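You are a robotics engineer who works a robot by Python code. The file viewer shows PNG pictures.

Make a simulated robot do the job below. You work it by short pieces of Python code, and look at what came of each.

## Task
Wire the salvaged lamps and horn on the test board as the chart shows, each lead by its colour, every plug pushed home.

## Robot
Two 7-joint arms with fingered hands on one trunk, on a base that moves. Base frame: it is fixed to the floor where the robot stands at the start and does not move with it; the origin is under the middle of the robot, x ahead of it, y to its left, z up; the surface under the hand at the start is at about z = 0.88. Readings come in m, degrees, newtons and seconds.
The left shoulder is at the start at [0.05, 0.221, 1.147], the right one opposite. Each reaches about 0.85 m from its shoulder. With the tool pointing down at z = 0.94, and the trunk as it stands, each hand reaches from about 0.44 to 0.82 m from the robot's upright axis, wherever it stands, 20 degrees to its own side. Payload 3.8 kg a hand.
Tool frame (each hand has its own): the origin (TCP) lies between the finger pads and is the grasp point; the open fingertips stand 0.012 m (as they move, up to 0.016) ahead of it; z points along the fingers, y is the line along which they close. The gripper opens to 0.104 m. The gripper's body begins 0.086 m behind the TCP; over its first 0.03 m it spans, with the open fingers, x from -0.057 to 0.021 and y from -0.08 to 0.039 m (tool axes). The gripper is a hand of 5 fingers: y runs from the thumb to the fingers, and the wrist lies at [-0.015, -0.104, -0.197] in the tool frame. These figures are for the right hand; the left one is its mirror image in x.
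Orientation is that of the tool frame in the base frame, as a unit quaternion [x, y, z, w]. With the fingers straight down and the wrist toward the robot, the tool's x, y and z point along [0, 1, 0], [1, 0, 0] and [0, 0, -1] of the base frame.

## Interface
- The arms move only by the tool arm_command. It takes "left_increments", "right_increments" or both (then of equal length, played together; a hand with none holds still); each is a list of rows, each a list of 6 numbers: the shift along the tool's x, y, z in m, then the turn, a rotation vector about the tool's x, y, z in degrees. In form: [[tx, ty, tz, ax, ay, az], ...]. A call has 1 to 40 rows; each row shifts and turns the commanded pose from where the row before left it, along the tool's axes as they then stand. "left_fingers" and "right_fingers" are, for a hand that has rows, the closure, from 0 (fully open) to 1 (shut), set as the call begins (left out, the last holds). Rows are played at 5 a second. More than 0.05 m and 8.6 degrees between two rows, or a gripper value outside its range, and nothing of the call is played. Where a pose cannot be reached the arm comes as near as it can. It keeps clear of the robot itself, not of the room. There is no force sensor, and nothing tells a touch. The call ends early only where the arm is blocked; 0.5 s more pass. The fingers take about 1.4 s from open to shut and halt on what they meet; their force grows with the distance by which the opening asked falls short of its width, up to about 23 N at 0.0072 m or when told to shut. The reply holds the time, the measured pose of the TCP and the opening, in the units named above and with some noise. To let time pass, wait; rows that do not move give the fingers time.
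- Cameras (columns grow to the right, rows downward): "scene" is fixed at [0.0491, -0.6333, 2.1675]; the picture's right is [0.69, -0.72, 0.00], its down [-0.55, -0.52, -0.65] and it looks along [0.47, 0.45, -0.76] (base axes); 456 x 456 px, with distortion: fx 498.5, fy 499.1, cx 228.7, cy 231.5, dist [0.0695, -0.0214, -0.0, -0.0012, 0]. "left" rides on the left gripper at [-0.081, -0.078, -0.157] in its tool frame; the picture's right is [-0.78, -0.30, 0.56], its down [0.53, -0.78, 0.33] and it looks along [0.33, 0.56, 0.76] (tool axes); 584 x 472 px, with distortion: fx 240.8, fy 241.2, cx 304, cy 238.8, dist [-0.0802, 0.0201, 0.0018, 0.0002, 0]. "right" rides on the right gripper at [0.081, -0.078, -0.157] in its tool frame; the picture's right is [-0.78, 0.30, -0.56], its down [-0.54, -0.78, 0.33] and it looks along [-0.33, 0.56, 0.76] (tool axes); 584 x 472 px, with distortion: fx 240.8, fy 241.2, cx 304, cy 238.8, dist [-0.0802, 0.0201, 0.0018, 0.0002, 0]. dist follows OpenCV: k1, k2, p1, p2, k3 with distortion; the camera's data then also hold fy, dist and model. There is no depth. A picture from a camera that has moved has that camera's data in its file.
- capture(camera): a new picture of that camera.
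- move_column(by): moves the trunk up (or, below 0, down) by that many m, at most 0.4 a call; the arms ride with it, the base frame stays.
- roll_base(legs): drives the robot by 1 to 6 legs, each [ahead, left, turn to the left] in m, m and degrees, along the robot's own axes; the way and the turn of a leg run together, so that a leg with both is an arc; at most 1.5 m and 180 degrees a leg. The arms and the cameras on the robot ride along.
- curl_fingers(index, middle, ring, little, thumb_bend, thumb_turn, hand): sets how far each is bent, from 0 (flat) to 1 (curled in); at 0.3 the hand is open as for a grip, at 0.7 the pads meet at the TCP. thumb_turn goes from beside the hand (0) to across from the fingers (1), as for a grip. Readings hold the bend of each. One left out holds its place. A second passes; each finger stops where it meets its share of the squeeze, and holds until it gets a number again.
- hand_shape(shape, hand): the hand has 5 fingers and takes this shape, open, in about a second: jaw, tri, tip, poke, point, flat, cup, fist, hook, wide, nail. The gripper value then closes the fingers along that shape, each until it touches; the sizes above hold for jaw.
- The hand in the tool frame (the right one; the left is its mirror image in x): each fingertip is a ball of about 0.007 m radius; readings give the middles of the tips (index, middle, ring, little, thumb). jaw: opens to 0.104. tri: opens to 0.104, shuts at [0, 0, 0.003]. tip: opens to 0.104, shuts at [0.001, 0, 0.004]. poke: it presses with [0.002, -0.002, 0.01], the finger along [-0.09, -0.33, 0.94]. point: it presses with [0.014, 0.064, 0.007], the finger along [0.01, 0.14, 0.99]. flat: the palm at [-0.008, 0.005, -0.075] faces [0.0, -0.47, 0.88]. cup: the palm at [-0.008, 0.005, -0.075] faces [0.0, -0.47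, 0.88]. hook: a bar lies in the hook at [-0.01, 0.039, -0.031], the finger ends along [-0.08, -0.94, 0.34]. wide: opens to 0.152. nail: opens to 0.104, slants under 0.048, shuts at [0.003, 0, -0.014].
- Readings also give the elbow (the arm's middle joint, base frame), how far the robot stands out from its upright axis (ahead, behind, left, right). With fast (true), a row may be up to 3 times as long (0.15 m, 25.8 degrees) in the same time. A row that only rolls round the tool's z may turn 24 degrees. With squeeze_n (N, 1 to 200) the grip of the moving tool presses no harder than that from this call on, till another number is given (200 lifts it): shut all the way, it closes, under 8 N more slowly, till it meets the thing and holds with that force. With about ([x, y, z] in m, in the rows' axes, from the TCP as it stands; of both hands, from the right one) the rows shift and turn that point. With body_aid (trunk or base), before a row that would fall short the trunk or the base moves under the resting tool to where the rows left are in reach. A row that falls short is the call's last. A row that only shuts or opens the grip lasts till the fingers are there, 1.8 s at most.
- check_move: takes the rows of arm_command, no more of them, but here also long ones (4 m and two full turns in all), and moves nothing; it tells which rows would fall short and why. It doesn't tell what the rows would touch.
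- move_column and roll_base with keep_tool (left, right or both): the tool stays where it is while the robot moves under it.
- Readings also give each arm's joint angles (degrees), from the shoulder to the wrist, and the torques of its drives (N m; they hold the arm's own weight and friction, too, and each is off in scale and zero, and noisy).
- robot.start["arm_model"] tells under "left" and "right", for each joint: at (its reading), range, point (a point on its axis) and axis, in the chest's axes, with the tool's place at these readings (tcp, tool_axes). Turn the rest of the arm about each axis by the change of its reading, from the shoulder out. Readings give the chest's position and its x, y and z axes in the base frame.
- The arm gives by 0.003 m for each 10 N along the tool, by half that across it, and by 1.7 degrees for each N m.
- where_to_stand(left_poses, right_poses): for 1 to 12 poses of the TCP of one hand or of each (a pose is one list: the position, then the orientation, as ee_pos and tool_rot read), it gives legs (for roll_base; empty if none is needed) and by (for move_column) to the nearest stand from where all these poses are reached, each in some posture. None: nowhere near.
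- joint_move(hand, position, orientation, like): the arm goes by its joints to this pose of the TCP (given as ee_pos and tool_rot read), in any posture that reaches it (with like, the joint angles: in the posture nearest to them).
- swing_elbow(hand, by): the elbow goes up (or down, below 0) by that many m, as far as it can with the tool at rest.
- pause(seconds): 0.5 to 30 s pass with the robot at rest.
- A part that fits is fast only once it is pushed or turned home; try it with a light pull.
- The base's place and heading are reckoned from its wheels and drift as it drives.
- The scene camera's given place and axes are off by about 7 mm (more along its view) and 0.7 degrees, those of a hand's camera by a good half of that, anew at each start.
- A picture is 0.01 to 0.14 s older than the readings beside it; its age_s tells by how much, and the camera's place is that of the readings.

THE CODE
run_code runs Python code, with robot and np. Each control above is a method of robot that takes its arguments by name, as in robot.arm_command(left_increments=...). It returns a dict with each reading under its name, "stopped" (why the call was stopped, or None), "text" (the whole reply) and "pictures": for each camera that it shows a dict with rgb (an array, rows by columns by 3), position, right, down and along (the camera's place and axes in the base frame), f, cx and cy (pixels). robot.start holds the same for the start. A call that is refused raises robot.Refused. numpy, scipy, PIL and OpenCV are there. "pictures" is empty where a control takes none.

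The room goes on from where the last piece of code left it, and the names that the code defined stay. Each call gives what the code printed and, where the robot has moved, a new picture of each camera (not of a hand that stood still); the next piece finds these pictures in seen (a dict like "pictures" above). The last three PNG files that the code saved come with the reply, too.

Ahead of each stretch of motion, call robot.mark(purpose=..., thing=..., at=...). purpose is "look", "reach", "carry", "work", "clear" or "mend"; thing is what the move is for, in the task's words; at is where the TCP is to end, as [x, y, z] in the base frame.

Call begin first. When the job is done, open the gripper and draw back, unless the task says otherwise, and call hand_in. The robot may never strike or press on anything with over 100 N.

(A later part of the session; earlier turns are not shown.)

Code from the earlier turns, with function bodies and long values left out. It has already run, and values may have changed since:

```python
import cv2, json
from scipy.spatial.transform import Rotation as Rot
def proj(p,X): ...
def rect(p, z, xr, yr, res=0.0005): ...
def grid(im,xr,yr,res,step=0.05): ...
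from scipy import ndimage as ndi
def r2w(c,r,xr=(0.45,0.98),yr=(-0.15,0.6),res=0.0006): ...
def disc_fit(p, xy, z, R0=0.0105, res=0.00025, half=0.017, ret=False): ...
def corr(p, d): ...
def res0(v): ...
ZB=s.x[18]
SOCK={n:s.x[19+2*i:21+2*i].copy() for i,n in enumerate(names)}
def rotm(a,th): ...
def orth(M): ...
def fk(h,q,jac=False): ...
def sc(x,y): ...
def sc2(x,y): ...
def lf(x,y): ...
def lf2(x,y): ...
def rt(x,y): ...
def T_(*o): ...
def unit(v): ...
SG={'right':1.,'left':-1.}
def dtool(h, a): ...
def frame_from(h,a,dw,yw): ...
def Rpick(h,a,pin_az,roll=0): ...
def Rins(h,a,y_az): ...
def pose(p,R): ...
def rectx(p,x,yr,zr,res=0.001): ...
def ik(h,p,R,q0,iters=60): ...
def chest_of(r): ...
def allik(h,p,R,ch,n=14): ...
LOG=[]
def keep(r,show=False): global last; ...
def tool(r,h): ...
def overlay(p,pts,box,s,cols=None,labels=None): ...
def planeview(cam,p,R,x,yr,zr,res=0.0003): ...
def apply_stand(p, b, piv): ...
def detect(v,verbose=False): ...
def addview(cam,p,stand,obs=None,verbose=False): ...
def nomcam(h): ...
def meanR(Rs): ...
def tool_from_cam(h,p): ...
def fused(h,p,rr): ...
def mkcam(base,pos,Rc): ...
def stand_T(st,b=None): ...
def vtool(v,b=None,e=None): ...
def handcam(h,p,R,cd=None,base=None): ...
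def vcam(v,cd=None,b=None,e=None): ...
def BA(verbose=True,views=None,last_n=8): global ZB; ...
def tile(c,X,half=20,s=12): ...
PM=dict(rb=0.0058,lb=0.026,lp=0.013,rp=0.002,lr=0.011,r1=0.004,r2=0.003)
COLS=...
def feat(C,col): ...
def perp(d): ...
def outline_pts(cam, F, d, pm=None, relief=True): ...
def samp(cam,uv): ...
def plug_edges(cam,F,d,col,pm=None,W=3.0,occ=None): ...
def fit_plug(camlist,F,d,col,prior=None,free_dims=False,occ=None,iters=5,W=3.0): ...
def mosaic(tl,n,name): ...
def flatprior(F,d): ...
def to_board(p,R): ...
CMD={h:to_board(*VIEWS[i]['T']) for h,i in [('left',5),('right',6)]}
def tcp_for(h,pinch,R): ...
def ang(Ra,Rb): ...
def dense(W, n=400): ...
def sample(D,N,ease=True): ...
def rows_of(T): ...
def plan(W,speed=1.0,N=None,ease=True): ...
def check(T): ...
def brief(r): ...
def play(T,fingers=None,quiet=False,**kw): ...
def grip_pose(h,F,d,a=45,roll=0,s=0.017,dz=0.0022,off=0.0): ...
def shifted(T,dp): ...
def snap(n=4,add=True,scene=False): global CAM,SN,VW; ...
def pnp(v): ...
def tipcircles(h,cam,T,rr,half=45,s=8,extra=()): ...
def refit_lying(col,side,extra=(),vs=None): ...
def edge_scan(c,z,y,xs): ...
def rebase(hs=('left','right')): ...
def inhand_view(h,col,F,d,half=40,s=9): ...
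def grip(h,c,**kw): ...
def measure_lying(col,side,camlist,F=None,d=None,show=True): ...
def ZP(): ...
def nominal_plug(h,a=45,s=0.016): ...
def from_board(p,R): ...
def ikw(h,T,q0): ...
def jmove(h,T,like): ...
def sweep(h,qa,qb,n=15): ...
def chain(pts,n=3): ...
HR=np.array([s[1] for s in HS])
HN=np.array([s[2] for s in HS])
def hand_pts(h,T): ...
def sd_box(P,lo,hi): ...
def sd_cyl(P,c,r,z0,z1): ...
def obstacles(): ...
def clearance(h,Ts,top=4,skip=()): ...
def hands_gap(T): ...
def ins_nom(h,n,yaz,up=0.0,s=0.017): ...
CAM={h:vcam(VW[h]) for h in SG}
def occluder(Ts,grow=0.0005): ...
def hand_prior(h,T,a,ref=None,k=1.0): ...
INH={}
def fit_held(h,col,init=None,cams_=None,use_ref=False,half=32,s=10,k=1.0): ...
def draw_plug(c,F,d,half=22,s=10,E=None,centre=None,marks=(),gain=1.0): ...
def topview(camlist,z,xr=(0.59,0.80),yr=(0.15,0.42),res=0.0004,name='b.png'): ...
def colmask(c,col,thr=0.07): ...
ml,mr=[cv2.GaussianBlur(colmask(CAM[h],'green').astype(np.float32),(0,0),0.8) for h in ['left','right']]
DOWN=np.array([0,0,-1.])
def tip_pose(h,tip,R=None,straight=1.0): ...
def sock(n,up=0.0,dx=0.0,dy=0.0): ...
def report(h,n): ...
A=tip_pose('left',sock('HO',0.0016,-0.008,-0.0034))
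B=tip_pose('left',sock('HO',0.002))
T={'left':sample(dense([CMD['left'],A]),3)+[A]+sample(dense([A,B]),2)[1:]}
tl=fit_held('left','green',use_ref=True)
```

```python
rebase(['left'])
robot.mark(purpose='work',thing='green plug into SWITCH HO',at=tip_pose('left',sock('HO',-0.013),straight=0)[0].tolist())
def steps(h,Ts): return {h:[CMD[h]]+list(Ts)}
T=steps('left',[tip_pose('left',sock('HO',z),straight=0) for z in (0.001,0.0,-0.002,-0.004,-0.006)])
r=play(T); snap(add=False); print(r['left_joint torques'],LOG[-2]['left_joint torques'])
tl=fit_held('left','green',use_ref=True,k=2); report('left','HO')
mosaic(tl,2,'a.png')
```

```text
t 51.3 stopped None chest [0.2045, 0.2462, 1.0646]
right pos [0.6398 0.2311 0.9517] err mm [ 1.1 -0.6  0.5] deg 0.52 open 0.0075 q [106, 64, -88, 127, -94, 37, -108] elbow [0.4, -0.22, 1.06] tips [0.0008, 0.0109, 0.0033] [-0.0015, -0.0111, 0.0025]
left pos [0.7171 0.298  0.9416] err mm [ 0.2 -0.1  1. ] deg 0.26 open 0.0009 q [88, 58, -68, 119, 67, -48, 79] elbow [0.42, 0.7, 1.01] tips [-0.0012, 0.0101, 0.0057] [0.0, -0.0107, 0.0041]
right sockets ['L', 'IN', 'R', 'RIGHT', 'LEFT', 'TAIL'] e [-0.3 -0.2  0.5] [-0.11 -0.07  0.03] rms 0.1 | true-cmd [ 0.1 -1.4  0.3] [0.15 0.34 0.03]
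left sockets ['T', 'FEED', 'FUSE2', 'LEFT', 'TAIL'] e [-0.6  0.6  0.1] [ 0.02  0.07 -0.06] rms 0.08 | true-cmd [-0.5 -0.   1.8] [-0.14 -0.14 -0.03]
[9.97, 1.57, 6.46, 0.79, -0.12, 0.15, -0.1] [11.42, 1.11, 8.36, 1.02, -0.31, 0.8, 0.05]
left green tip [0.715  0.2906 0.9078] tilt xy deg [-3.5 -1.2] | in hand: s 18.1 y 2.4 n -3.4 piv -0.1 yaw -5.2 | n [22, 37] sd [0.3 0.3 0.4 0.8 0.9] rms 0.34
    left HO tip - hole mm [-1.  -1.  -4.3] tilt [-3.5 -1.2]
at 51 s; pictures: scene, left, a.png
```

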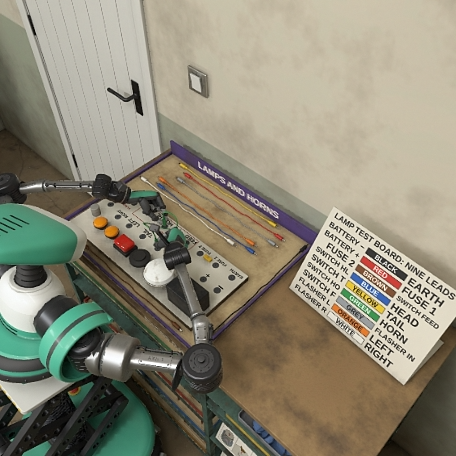

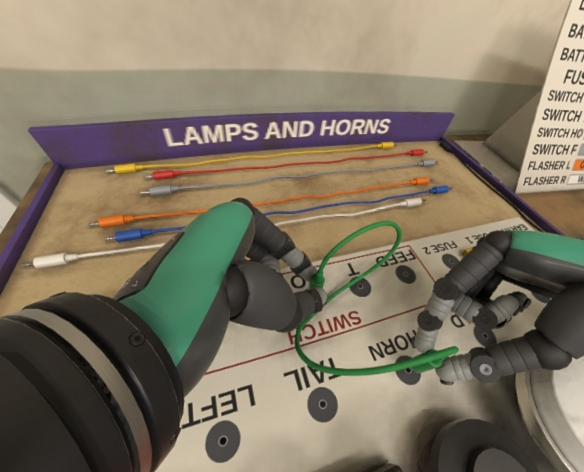

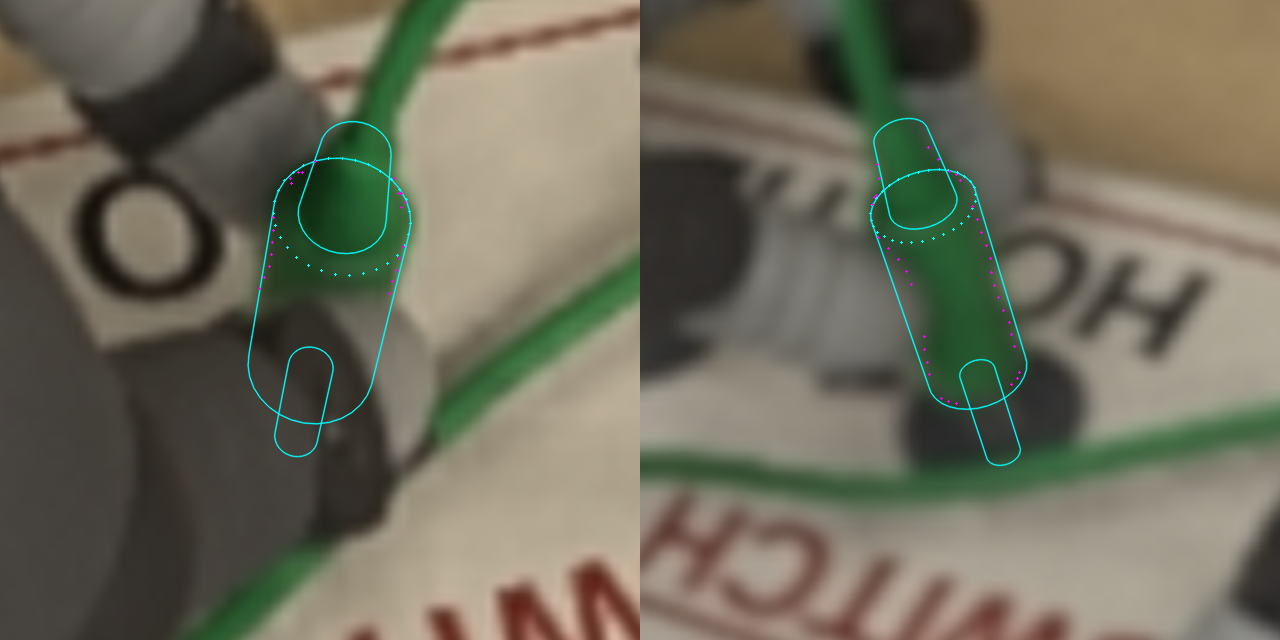

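```python
base=CMD['left']
T=steps('left',[shifted(base,[-0.0004,0.0002,-z]) for z in (0.002,0.004,0.006,0.008,0.010,0.0115)])
r=play(T); snap(add=False); print(r['left_joint torques'])
tl=fit_held('left','green',use_ref=True,k=2); report('left','HO')
mosaic(tl,2,'a.png')
```

```text
t 52.9 stopped None chest [0.205, 0.2459, 1.0644]
right pos [0.6386 0.2304 0.9515] err mm [-0.1 -1.3  0.3] deg 0.42 open 0.0075 q [106, 64, -88, 127, -94, 37, -108] elbow [0.4, -0.22, 1.06] tips [0.0008, 0.0109, 0.0033] [-0.0015, -0.0111, 0.0025]
left pos [0.7167 0.2992 0.9373] err mm [0.2 0.9 8.2] deg 0.42 open 0.0009 q [87, 58, -68, 119, 66, -47, 79] elbow [0.41, 0.7, 1.01] tips [-0.0012, 0.0101, 0.0057] [-0.0001, -0.0106, 0.0034]
right sockets ['L', 'IN', 'R', 'RIGHT', 'LEFT', 'TAIL'] e [0.2 0.6 0.5] [-0.11 -0.06  0.07] rms 0.06 | true-cmd [-0.4 -1.3  0.5] [0.15 0.24 0.03]
left sockets ['T', 'FEED', 'FUSE2', 'LEFT', 'TAIL'] e [-1.  -0.8  0. ] [ 0.06  0.08 -0.03] rms 0.08 | true-cmd [-0.5  0.1  7.3] [-0.2  -0.22 -0.06]
[6.53, 1.63, 2.94, 0.32, -0.04, -0.79, -0.32]
left green tip [0.7162 0.2904 0.9032] tilt xy deg [-0.7 -1.9] | in hand: s 16.6 y 2.5 n -3.6 piv -0.8 yaw -2.5 | n [23, 40] sd [0.3 0.2 0.4 0.8 0.8] rms 0.38
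    left HO tip - hole mm [ 0.2 -1.2 -8.9] tilt [-0.7 -1.9]
at 53 s; pictures: scene, left, a.png
```

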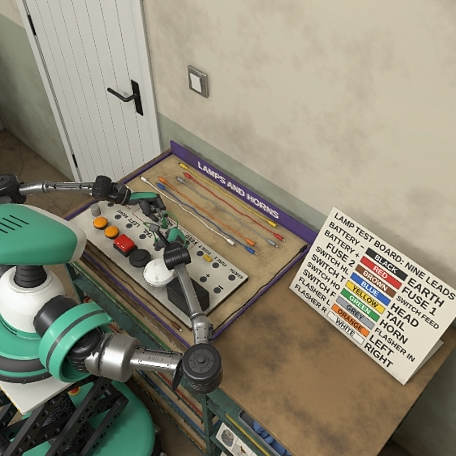

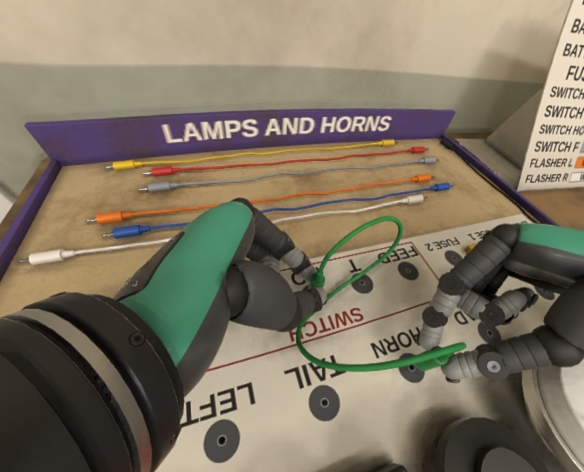

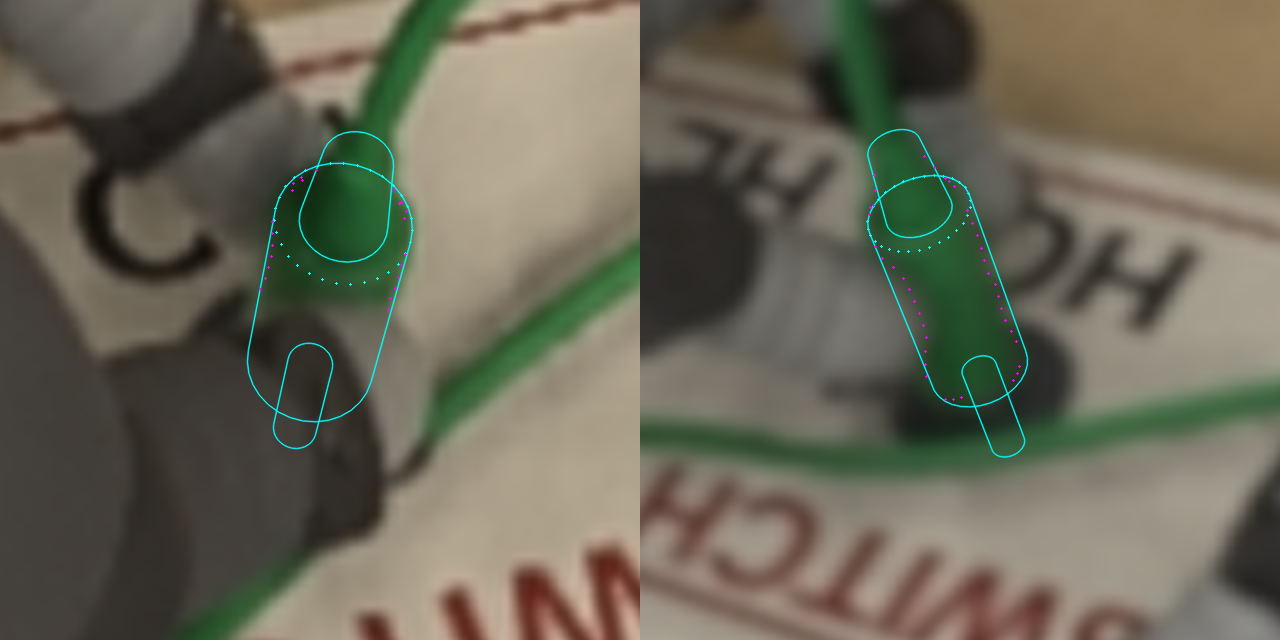

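```python
base=CMD['left']
T=steps('left',[shifted(base,[0,-0.0003,-z]) for z in (0.0025,0.005)])
r=play(T); snap(add=False); print(r['left_joint torques'])
tl=fit_held('left','green',use_ref=True,k=2); report('left','HO')
tl.append(draw_plug(CAM['right'],sock('HO'),DOWN,32,10))
mosaic(tl,3,'a.png')
```

```text
t 53.5 stopped None chest [0.2048, 0.2459, 1.0644]
right pos [0.6384 0.2303 0.9518] err mm [-0.3 -1.4  0.6] deg 0.42 open 0.0075 q [106, 64, -88, 127, -94, 37, -108] elbow [0.4, -0.22, 1.06] tips [0.0008, 0.0109, 0.0033] [-0.0015, -0.0111, 0.0025]
left pos [0.7164 0.2977 0.9319] err mm [-0.1 -0.3  7.8] deg 0.43 open 0.0009 q [86, 58, -69, 119, 65, -47, 79] elbow [0.41, 0.7, 1.01] tips [-0.0012, 0.0101, 0.0057] [-0.0012, -0.0097, 0.0036]
right sockets ['IN', 'R', 'RIGHT', 'LEFT', 'TAIL'] e [0.1 0.4 0.8] [-0.13 -0.06  0.03] rms 0.05 | true-cmd [-0.8 -1.5  1.1] [ 0.13  0.23 -0.02]
left sockets ['T', 'FEED', 'FUSE2', 'LEFT', 'TAIL'] e [-0.4 -0.1  0.2] [ 0.02  0.05 -0.01] rms 0.1 | true-cmd [-0.7  0.3  7.9] [-0.22 -0.3  -0.07]
[5.84, 1.68, 2.32, 0.28, 0.02, -0.99, -0.36]
left green tip [0.7168 0.2905 0.899 ] tilt xy deg [ 0.3 -1. ] | in hand: s 16.4 y 2.8 n -3.9 piv 0.1 yaw -1.6 | n [24, 39] sd [0.3 0.2 0.5 0.7 0.9] rms 0.48
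    left HO tip - hole mm [  0.8  -1.1 -13. ] tilt [ 0.3 -1. ]
at 54 s; pictures: scene, left, a.png
```

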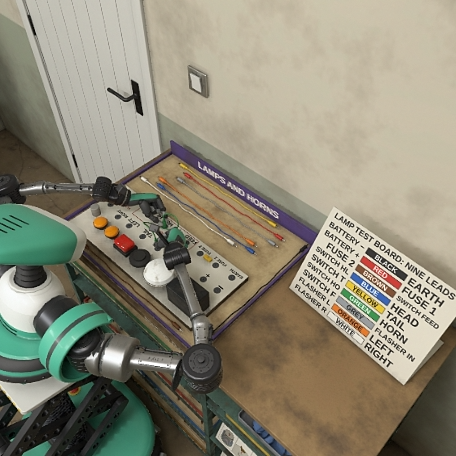

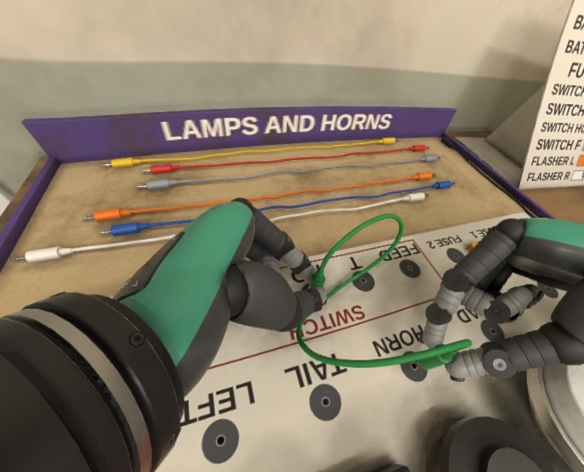

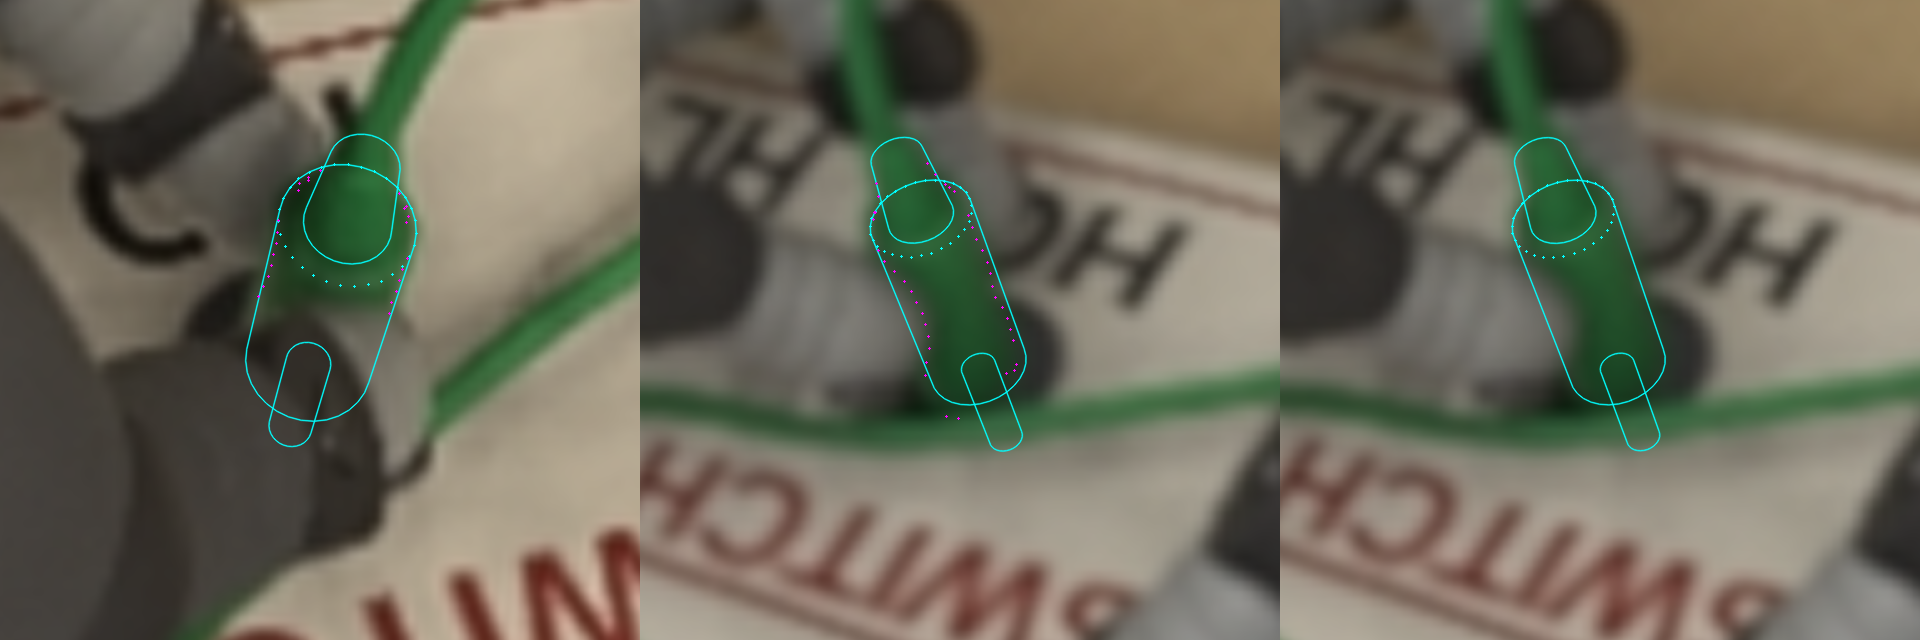

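```python
def zread(r,h): return to_board(*tool(r,h))[0]
base=CMD['left']; z0=vtool(VW['left'])[0][2]
r=play(steps('left',[shifted(base,[0,0,-0.0035])])); snap(add=False); print(r['left_joint torques']); z1=vtool(VW['left'])[0][2]
tl=[draw_plug(CAM['right'],sock('HO'),DOWN,32,10)]
print('moved',(z1-z0)*1e3)
up_=z1+0.001+0.003-CMD['left'][0][2]
base=CMD['left']
r=play(steps('left',[shifted(base,[0,0,up_*0.6]),shifted(base,[0,0,up_])])); snap(add=False); print(r['left_joint torques'])
tl.append(draw_plug(CAM['right'],sock('HO'),DOWN,32,10)); print('after pull',(vtool(VW['left'])[0][2]-z1)*1e3)
mosaic(tl,2,'a.png')
```

```text
t 54.2 stopped None chest [0.2054, 0.2474, 1.0647]
right pos [0.6383 0.2329 0.9512] err mm [-0.4  1.2  0. ] deg 0.26 open 0.0075 q [106, 64, -88, 127, -94, 37, -108] elbow [0.4, -0.22, 1.06] tips [0.0008, 0.0109, 0.0033] [-0.0015, -0.0111, 0.0025]
left pos [0.7166 0.3006 0.926 ] err mm [0.1 2.6 5.4] deg 0.29 open 0.0017 q [86, 59, -69, 119, 65, -46, 79] elbow [0.41, 0.7, 1.01] tips [-0.001, 0.0095, 0.0047] [0.0003, -0.0087, 0.0036]
right sockets ['IN', 'R', 'RIGHT', 'LEFT', 'TAIL'] e [-0.1 -0.9  0.7] [-0.12 -0.05 -0.03] rms 0.08 | true-cmd [-0.5 -0.6  0.8] [ 0.06  0.23 -0.03]
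left sockets ['T', 'FEED', 'FUSE2', 'LEFT', 'TAIL'] e [-0.1  0.6  0.9] [-0.03  0.04 -0.01] rms 0.08 | true-cmd [-0.3  2.7  6.3] [-0.21 -0.21  0.01]
[6.54, 0.63, 3.07, 1.57, 0.17, -0.41, -0.27]
moved -5.101163200042058
t 55.0 stopped None chest [0.2074, 0.2466, 1.0628]
right pos [0.6389 0.2307 0.9525] err mm [ 0.2 -1.   1.3] deg 0.26 open 0.0075 q [106, 64, -88, 127, -94, 37, -108] elbow [0.4, -0.22, 1.06] tips [0.0008, 0.0109, 0.0033] [-0.0015, -0.0111, 0.0025]
left pos [0.7166 0.3031 0.9298] err mm [ 0.1  5.1 -1.1] deg 0.46 open 0.0001 q [87, 58, -68, 119, 66, -48, 79] elbow [0.42, 0.7, 1.01] tips [-0.0009, 0.0067, 0.0044] [0.002, -0.0054, 0.0025]
right sockets ['IN', 'R', 'RIGHT', 'LEFT', 'TAIL'] e [ 0.2 -0.3  0.6] [-0.09 -0.05  0.  ] rms 0.07 | true-cmd [ 0.8 -0.5  0.9] [0.07 0.27 0.04]
left sockets ['T', 'FEED', 'FUSE2', 'LEFT', 'TAIL'] e [ 0.4 -0.8  0.6] [ 0.01  0.06 -0.09] rms 0.09 | true-cmd [ 1.   4.  -0.5] [0.3  0.35 0.17]
[12.62, -2.26, 9.45, 3.44, 0.47, 1.9, 0.13]
after pull 3.5203524751821202
at 55 s; pictures: scene, left, a.png
```

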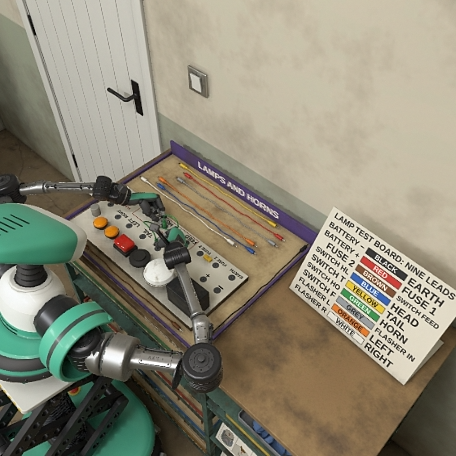

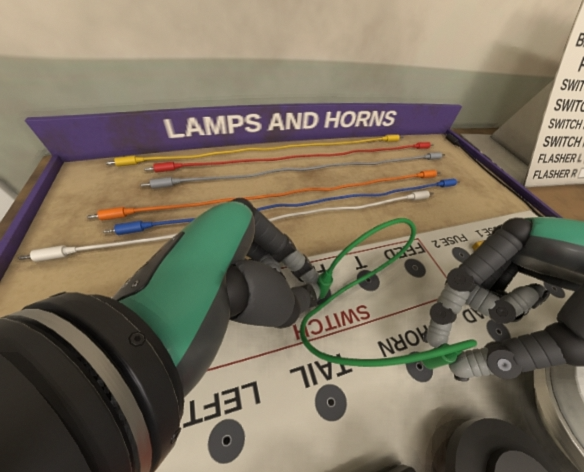

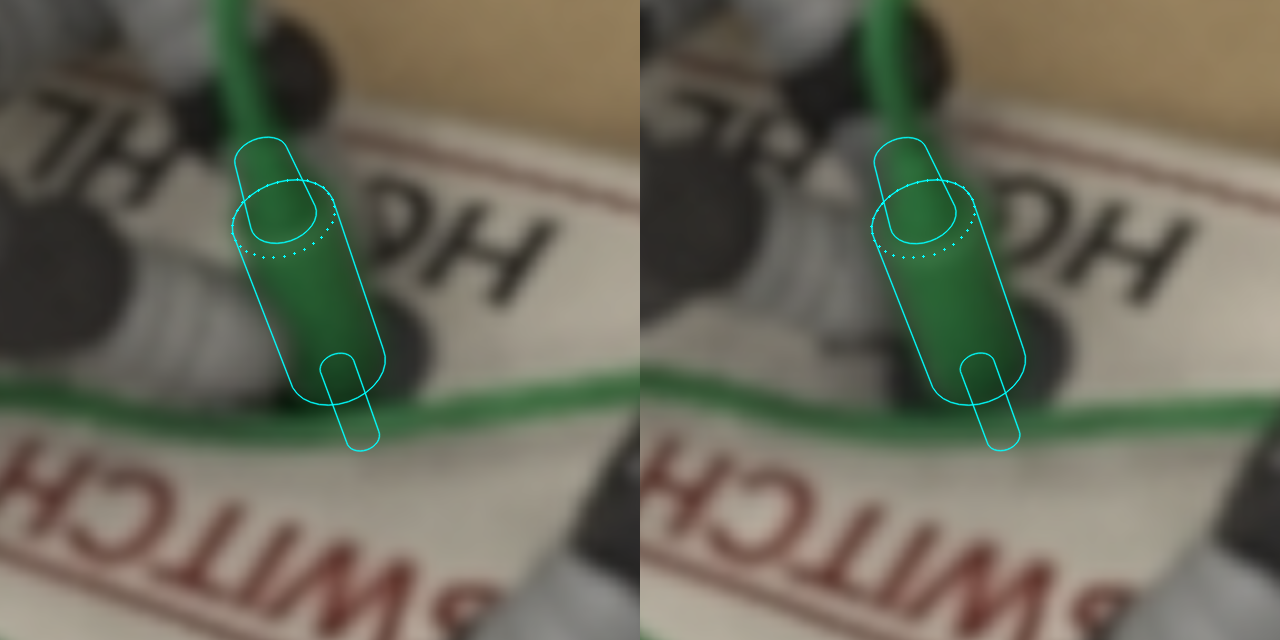

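```python
P=CMD['left']; W=[shifted(P,[0,0.012,0.008]),shifted(P,[0.004,0.085,0.04])]
robot.mark(purpose='clear',thing='green plug in SWITCH HO',at=W[-1][0].tolist())
T=plan({'left':W},N=6); T['left']=[P,shifted(P,[0,0.002,0])]+T['left'][2:]
r=play(T,{'left':0.8}); snap()
def fit_seated(n,col,cl=None,half=28,s=11):
    cl=[CAM['left'],CAM['right']] if cl is None else cl; S=sock(n)
    f=fit_plug(cl,S,DOWN,col,prior=lambda F,d:np.r_[(F-S)[:2]/0.0003,d[:2]/0.02],occ=occluder({g:vtool(VW[g]) for g in SG}),iters=6,W=2.5)
    print(n,col,'face above board mm',((f['F']-S)*1e3).round(1),'tilt',np.degrees(f['d'][:2]).round(1),f['n'],f['sd'].round(2),round(f['rms'],2))
    return [draw_plug(c,S,DOWN,half,s,E) for c,E in zip(cl,f['Es'])]
tl=fit_seated('HO','green',half=32,s=10)+fit_held('right','green',use_ref=True,k=3); report('right','HORN')
mosaic(tl,2,'a.png')
```

```text
t 56.7 stopped None chest [0.2049, 0.246, 1.0643]
right pos [0.6387 0.231  0.951 ] err mm [ 0.  -0.7 -0.2] deg 0.42 open 0.0075 q [106, 64, -88, 127, -94, 37, -108] elbow [0.4, -0.22, 1.06] tips [0.0008, 0.0109, 0.0033] [-0.0015, -0.0111, 0.0025]
left pos [0.7205 0.384  0.9699] err mm [ 0.  1. -1.] deg 0.21 open 0.021 q [87, 70, -62, 117, 86, -48, 61] elbow [0.37, 0.73, 1.03] tips [0.0003, 0.0187, 0.004] [-0.0001, -0.0191, 0.0028]
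right sockets ['L', 'IN', 'F', 'HL', 'HO', 'R', 'RIGHT', 'LEFT', 'TAIL'] e [ 0.4 -0.3 -0.4] [-0.08 -0.04  0.01] rms 0.05 | true-cmd [ 0.4 -1.1  0.2] [0.14 0.32 0.01]
left sockets ['HL', 'T', 'FEED', 'FUSE2', 'RIGHT', 'LEFT', 'TAIL'] e [-0.3 -0.5  0.3] [0.01 0.03 0.02] rms 0.06 | true-cmd [-0.7  0.6  0.2] [ 0.14  0.14 -0.06]
HO green face above board mm [-0.1 -0.1  0.2] tilt [1.  1.9] [40, 40] [0.12 0.15 0.31 0.58 0.46] 0.29
right green tip [0.6381 0.2371 0.9158] tilt xy deg [3.9 1.9] | in hand: s 19.5 y 0.3 n 2.3 piv -2.1 yaw 6.6 | n [24, 38] sd [0.1 0.5 0.4 1.4 0.5] rms 0.37
    right HORN tip - hole mm [1.9 0.9 3.7] tilt [3.9 1.9]
at 57 s; pictures: scene, left, a.png
```

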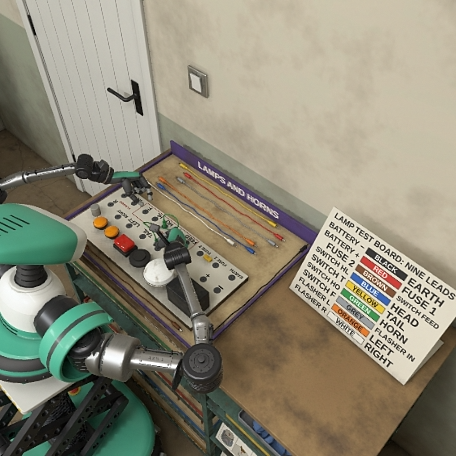

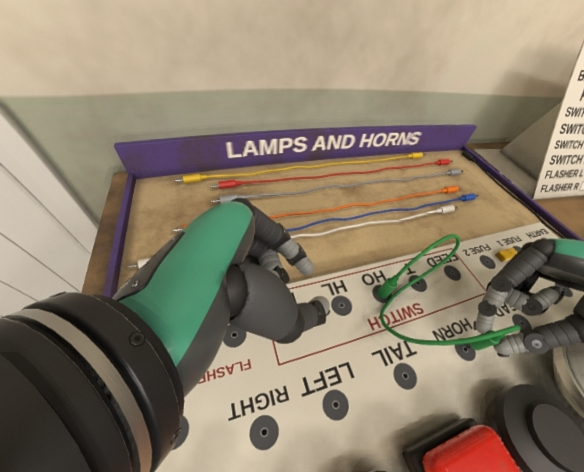

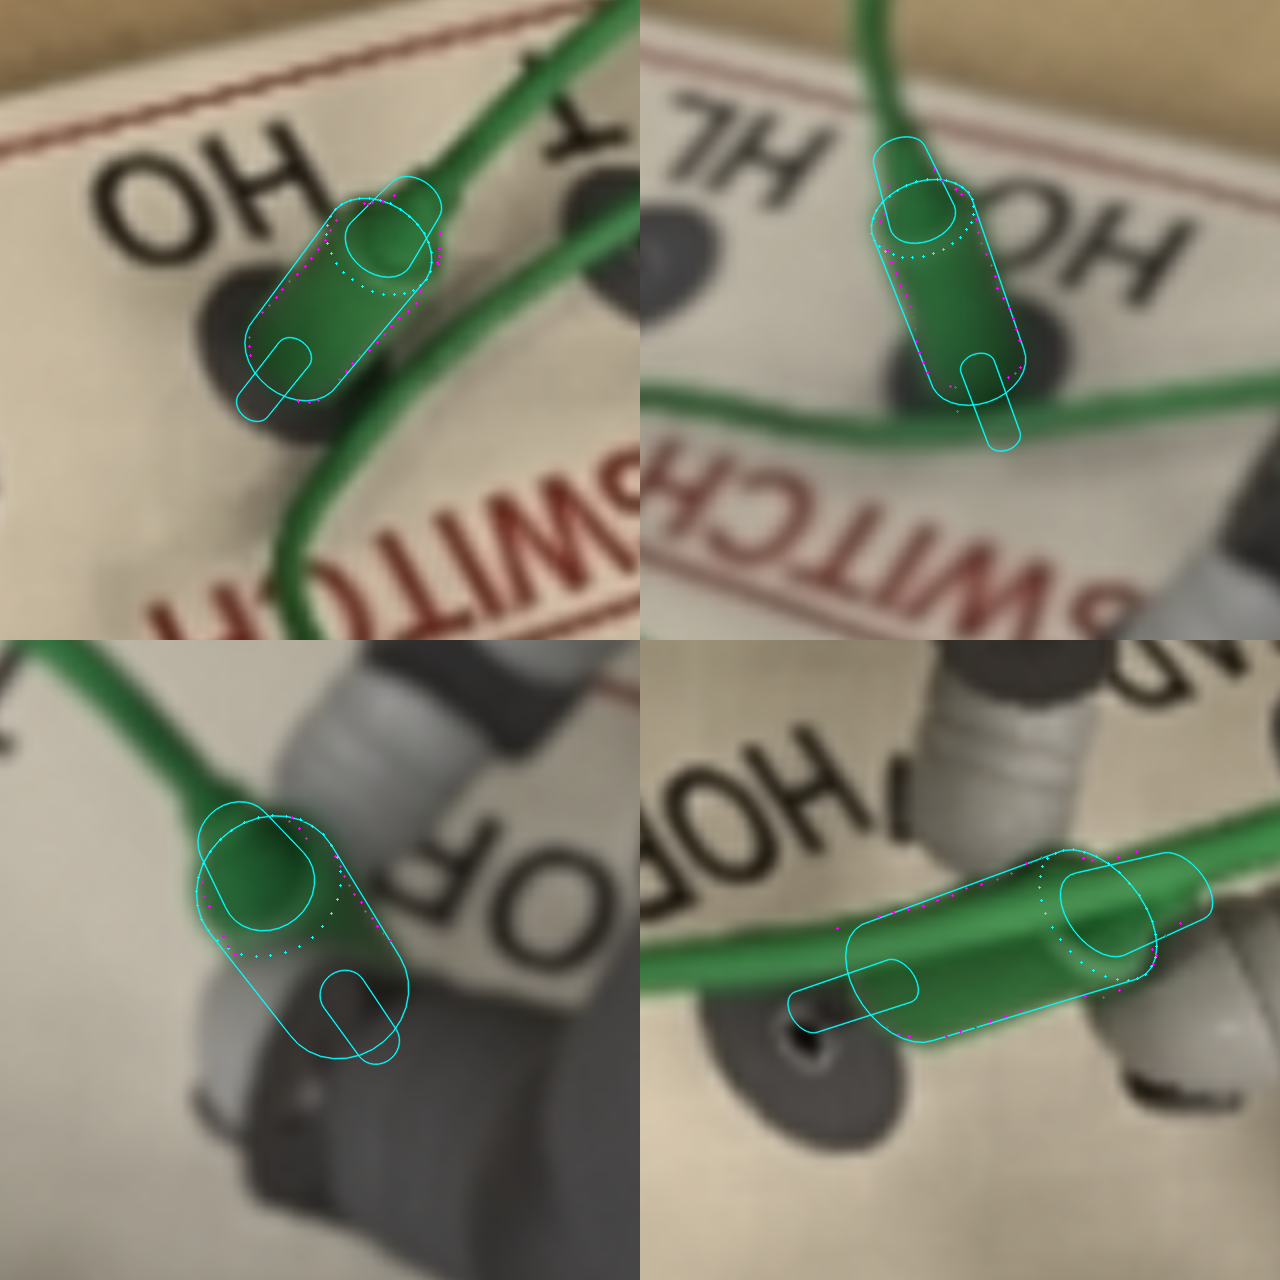

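```python
DROP=[]   # (camera, image direction) of outline parts to leave out
_pe=plug_edges
def plug_edges(cam,F,d,col,pm=None,W=3.0,occ=None):
    E=_pe(cam,F,d,col,pm,W,occ)
    for c,dv in DROP:
        if c is cam: E=[e for e in E if e[5]@unit(dv)<0.35]
    return E
DROP=[(CAM['left'],[0,-1])]
tl=fit_held('right','green',use_ref=True,k=4); report('right','HORN'); DROP=[]
mosaic(tl,2,'a.png')
```

```text
right green tip [0.6383 0.2376 0.9163] tilt xy deg [4.1 2.5] | in hand: s 19.0 y 0.5 n 2.4 piv -1.5 yaw 6.9 | n [24, 20] sd [0.2 0.5 0.4 1.6 0.7] rms 0.35
    right HORN tip - hole mm [2.1 1.3 4.2] tilt [4.1 2.5]
at 57 s; pictures: a.png
```

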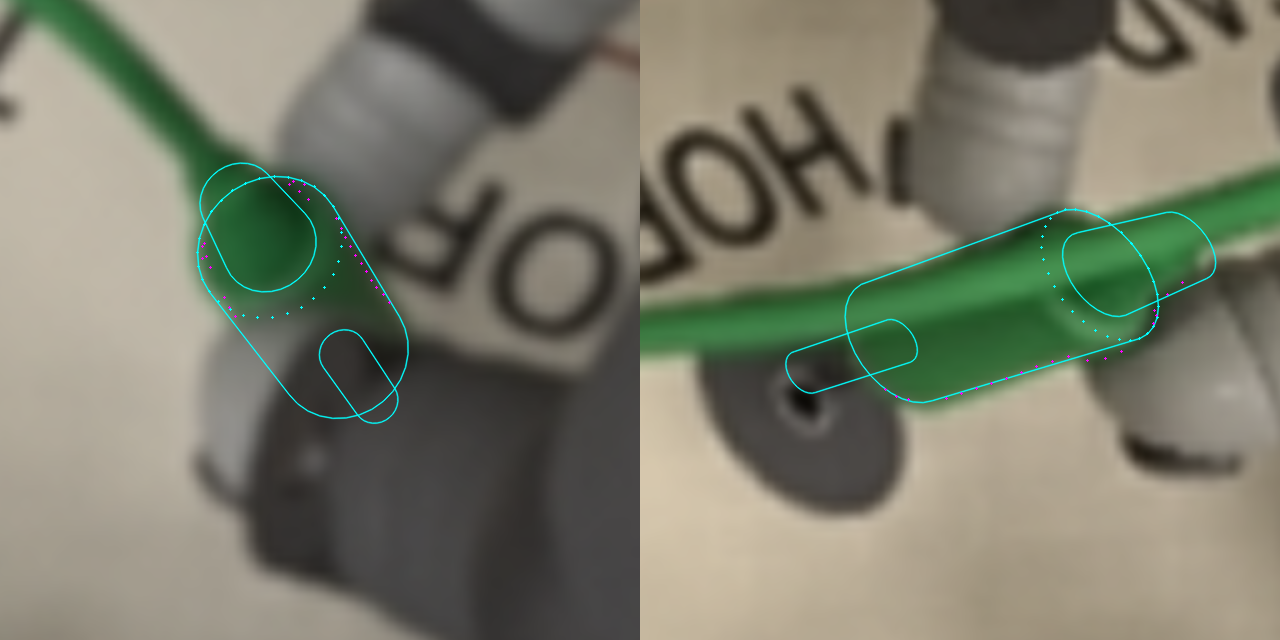

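```python
def tweak(h,dtip=(0,0,0),dtilt=(0,0)):
    p,R=vtool(VW[h]); Ft,dt=INH[h]; tip=p+R@(Ft+dt*PM['lp'])+np.array(dtip)*1e-3; d=unit(R@dt+np.r_[np.radians(dtilt),0]); INH[h]=(R.T@(tip-d*PM['lp']-p),R.T@d)
tweak('right',(-0.5,-0.4,0.6),(-1,-0.6))
rebase(['right'])
robot.mark(purpose='work',thing='green plug into HORN',at=tip_pose('right',sock('HORN',-0.013))[0].tolist())
T=plan({'right':[tip_pose('right',sock('HORN',0.002))]},N=2)
r=play(T); snap()
DROP=[(CAM['left'],[0,-1])]
tl=fit_held('right','green',use_ref=True,k=2,half=26,s=13); report('right','HORN'); DROP=[]
tl+=[tile(CAM['left'],sock('HORN',0.01),26,13),tile(CAM['right'],sock('HORN',0.03),26,13)]
mosaic(tl,2,'a.png')
```

```text
t 57.3 stopped None chest [0.2048, 0.2463, 1.0643]
right pos [0.6397 0.2313 0.9476] err mm [ 0.3  0.5 -1. ] deg 0.32 open 0.0074 q [107, 62, -87, 125, -92, 41, -108] elbow [0.41, -0.22, 1.06] tips [0.0008, 0.0109, 0.0033] [0.0, -0.0106, 0.0031]
left pos [0.7206 0.3843 0.9698] err mm [ 0.1  1.3 -1.1] deg 0.21 open 0.021 q [87, 70, -62, 117, 86, -48, 61] elbow [0.37, 0.73, 1.03] tips [0.0003, 0.0187, 0.004] [-0.0001, -0.0191, 0.0028]
right sockets ['L', 'IN', 'F', 'HL', 'HO', 'R', 'RIGHT', 'LEFT', 'TAIL'] e [-0.1  0.7  0.5] [-0.02 -0.04 -0.04] rms 0.06 | true-cmd [-0.2  1.   0.3] [-0.21 -0.16  0.03]
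left sockets ['HL', 'T', 'FEED', 'FUSE2', 'RIGHT', 'LEFT', 'TAIL'] e [-0.4 -0.3  0.3] [-0.02  0.02  0.06] rms 0.06 | true-cmd [-0.7  1.1  0.1] [ 0.11  0.13 -0.01]
right green tip [0.6373 0.2372 0.9143] tilt xy deg [ 2.5 -0.3] | in hand: s 18.4 y 0.4 n 2.5 piv -2.4 yaw 8.0 | n [25, 20] sd [0.2 0.5 0.4 1.5 0.6] rms 0.36
    right HORN tip - hole mm [1.1 1.  2.2] tilt [ 2.5 -0.3]
at 57 s; pictures: scene, right, a.png
```

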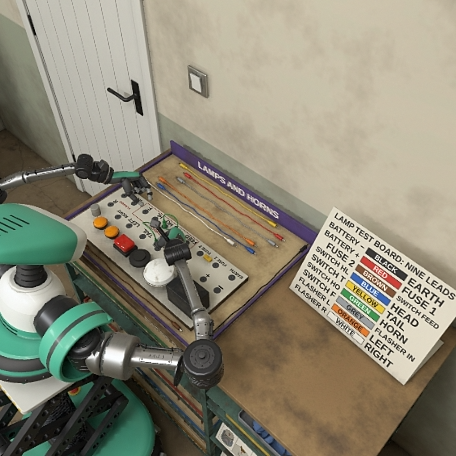

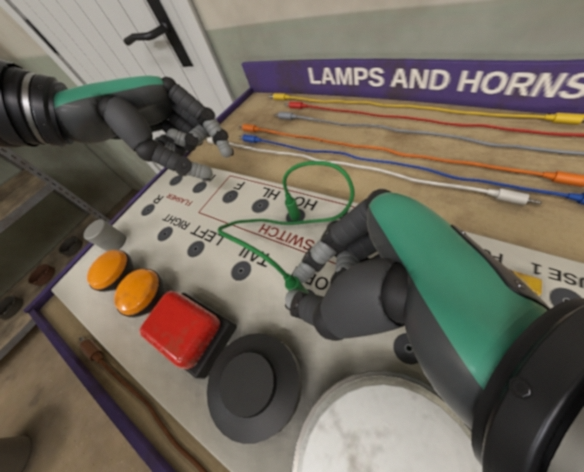

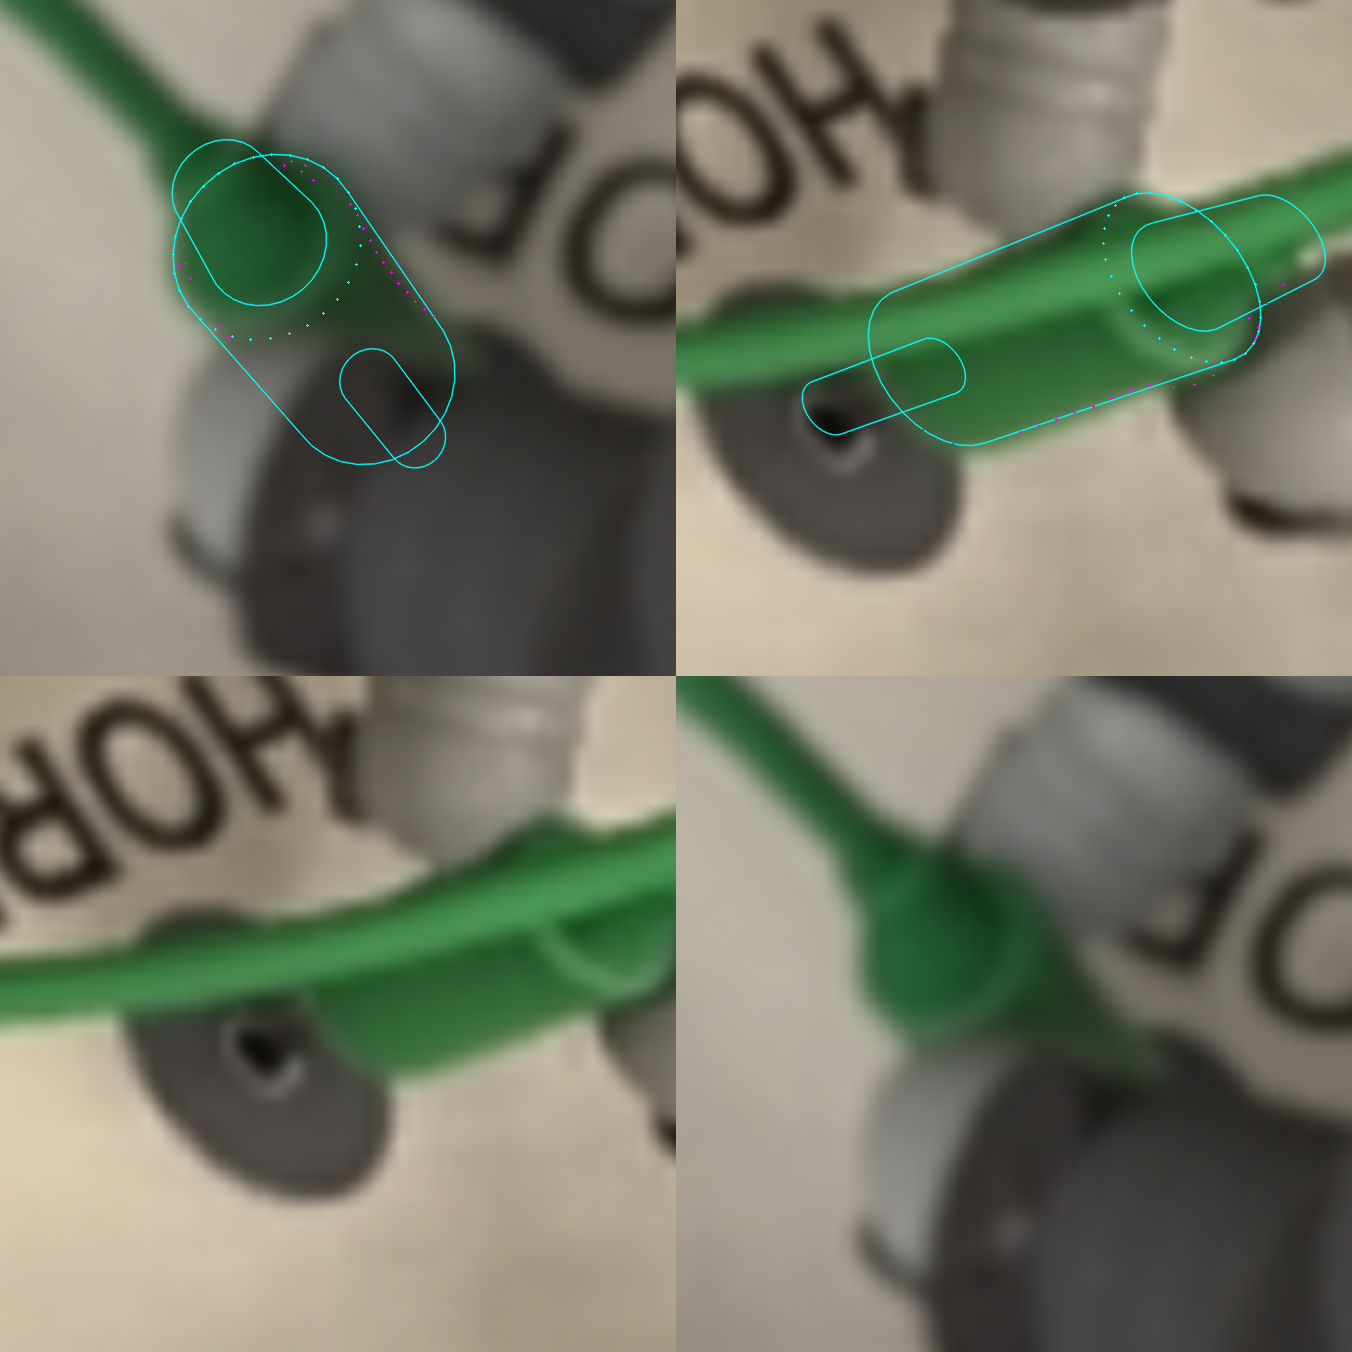

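```python
def outline2(cam,F,d,pm):
    out=outline_pts(cam,F,d,pm)
    v=F-d*pm['lb']/2-cam['position']; w=unit(v-v@d*d); n=np.cross(d,w); cs=v@d/np.linalg.norm(v)
    if cs>0.35:
        for an in (-60,-45,-30,-15,0,15,30,45,60):
            a=np.radians(an); out.append((-pm['lb'],-(np.cos(a)*w+np.sin(a)*n),'rb','arc'))
        for an in (-75,-25,-12,0,12,25,75):
            a=np.radians(an)
            if abs(an)>30 or cs>0.8: out.append((0.,-(np.cos(a)*w+np.sin(a)*n),'rb','front'))
    return out
def plug_edges(cam,F,d,col,pm=None,W=3.0,occ=None):
    pm=PM if pm is None else pm; E=[]; ts=np.arange(-W-1,W+1.01,0.25); H,Wd=cam['rgb'].shape[:2]
    ref=feat(np.array(COLS[col],float),col); im=cam['f32'] if 'f32' in cam else cam['rgb'].astype(np.float32)
    for s,e,r,kind in outline2(cam,F,d,pm):
        rr=pm['rb'] if r=='rb' else r; X=F+s*d+rr*e
        if occ is not None and occ(cam,X): continue
        uv=proj(cam,X)
        if not(5<uv[0]<Wd-6 and 5<uv[1]<H-6): continue
        tan=d if kind in('side','rel') else np.cross(d,e)
        t2=unit(proj(cam,X+tan*1e-3)-uv); nn=np.array([-t2[1],t2[0]])
        o=e if kind in('side','rel') else (-d if kind=='rear' else d)
        if nn@(proj(cam,X+o*1e-3)-uv)<0: nn=-nn
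        if any(c is cam and nn@unit(dv)>0.35 and kind!='arc' for c,dv in DROP): continue
        G=(uv+ts[:,None]*nn)[None]+np.array([-.5,0,.5])[:,None,None]*t2; G=G.astype(np.float32)
        C=cv2.remap(im,G[...,0],G[...,1],cv2.INTER_CUBIC,borderMode=cv2.BORDER_REPLICATE).mean(0)
        Fe=feat(C,col); dist=np.linalg.norm(Fe-ref,axis=1); dC=np.gradient(C,axis=0)*4
        def peak(g,m):
            j=np.where(m)[0]; j=j[np.argmax(g[j])]
            if j<1 or j>len(g)-2 or g[j]<g[j-1] or g[j]<g[j+1]: return None,0
            return ts[j]+0.25*0.5*(g[j-1]-g[j+1])/(g[j-1]-2*g[j]+g[j+1]-1e-9),g[j]
        if kind=='arc':
            g=ndi.gaussian_filter1d(-dC.mean(1),1.2); t,gm=peak(g,np.abs(ts)<=min(W-1,1.6))
            if t is None or gm<2.0: continue
            j=int(round((t-ts[0])*4))
            if col not in('white','grey','black') and max(np.linalg.norm(Fe[j-3,:3]-ref[:3]),np.linalg.norm(Fe[j+3,:3]-ref[:3]))>0.16: continue
            E.append((s,e,r,'rear',uv+t*nn,nn,0.8)); continue
        i_in=np.argmin(dist[:len(ts)//2+3]); cin=Fe[i_in]; cout=Fe[-5:].mean(0); con=np.linalg.norm(cin-cout)
        if con<0.025 or dist[i_in]>0.6*np.linalg.norm(cout-ref)+0.01: continue
        q=(Fe-cout)@(cin-cout)/con**2
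        k=[j for j in range(i_in,len(ts)-1) if q[j]>=0.5>q[j+1]]
        if not k: continue
        j=k[0]; t=ts[j]+0.25*(q[j]-0.5)/(q[j]-q[j+1]); w={'side':1,'rel':0.4,'front':0.8,'rear':0.5}[kind]
        if abs(t)>W: continue
        if SHARP:
            a=C[max(j-5,0)]; b=C[min(j+6,len(ts)-1)]; g=ndi.gaussian_filter1d(dC@unit(b-a+1e-6),1.0)
            t1,gm=peak(g,np.abs(ts-t)<=1.3)
            if t1 is not None and gm>6: t=t1
            else: w*=0.5
        E.append((s,e,r,kind,uv+t*nn,nn,w))
    return E
SHARP=True
def occluder(Ts,grow=-0.0008):
    C=np.vstack([hand_pts(h,T) for h,T in Ts.items()]); Rr=np.tile(HR,len(Ts))+grow; keepm=np.tile(HN!='camera',len(Ts))&np.tile(HN!='wrist',len(Ts)); C=C[keepm]; Rr=Rr[keepm]
    def occ(cam,X):
        o=cam['position']; v=X-o; L=np.linalg.norm(v); v=v/L; t=(C-o)@v
        m=(t>0.03)&(t<L+0.001); dd=np.linalg.norm(C-o-t[:,None]*v,axis=1)
        return bool((m&(dd<Rr)).any())
    return occ
S=sock('HO'); f=fit_plug([CAM['left'],CAM['right']],S,DOWN,'green',free_dims=True,W=2.5); print((f['F']-S)*1e3,np.degrees(f['d'][:2]),f['pm']['rb'],f['pm']['lb'],f['bias'],f['rms'])
tl=fit_seated('HO','green',half=26,s=13)
DROP=[(CAM['left'],[0,-1])]
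tl+=fit_held('right','green',half=26,s=13); report('right','HORN'); DROP=[]
mosaic(tl,2,'a.png')
```

```text
[-0.1204 -0.0919  1.753 ] [0.7769 2.1068] 0.005532966732718082 0.023557568920438754 [0.4343 0.1719] 0.2505058942889445
HO green face above board mm [-0.1 -0.1  1. ] tilt [1.  1.9] [49, 48] [0.12 0.15 0.2  0.48 0.43] 0.27
right green tip [0.6362 0.2337 0.9139] tilt xy deg [ 0.2 -6.9] | in hand: s 19.0 y 0.6 n 2.5 piv -8.4 yaw 4.3 | n [30, 29] sd [0.2 0.6 0.2 1.3 0.5] rms 0.32
    right HORN tip - hole mm [-0.1 -2.6  1.8] tilt [ 0.2 -6.9]
at 57 s; pictures: a.png
```

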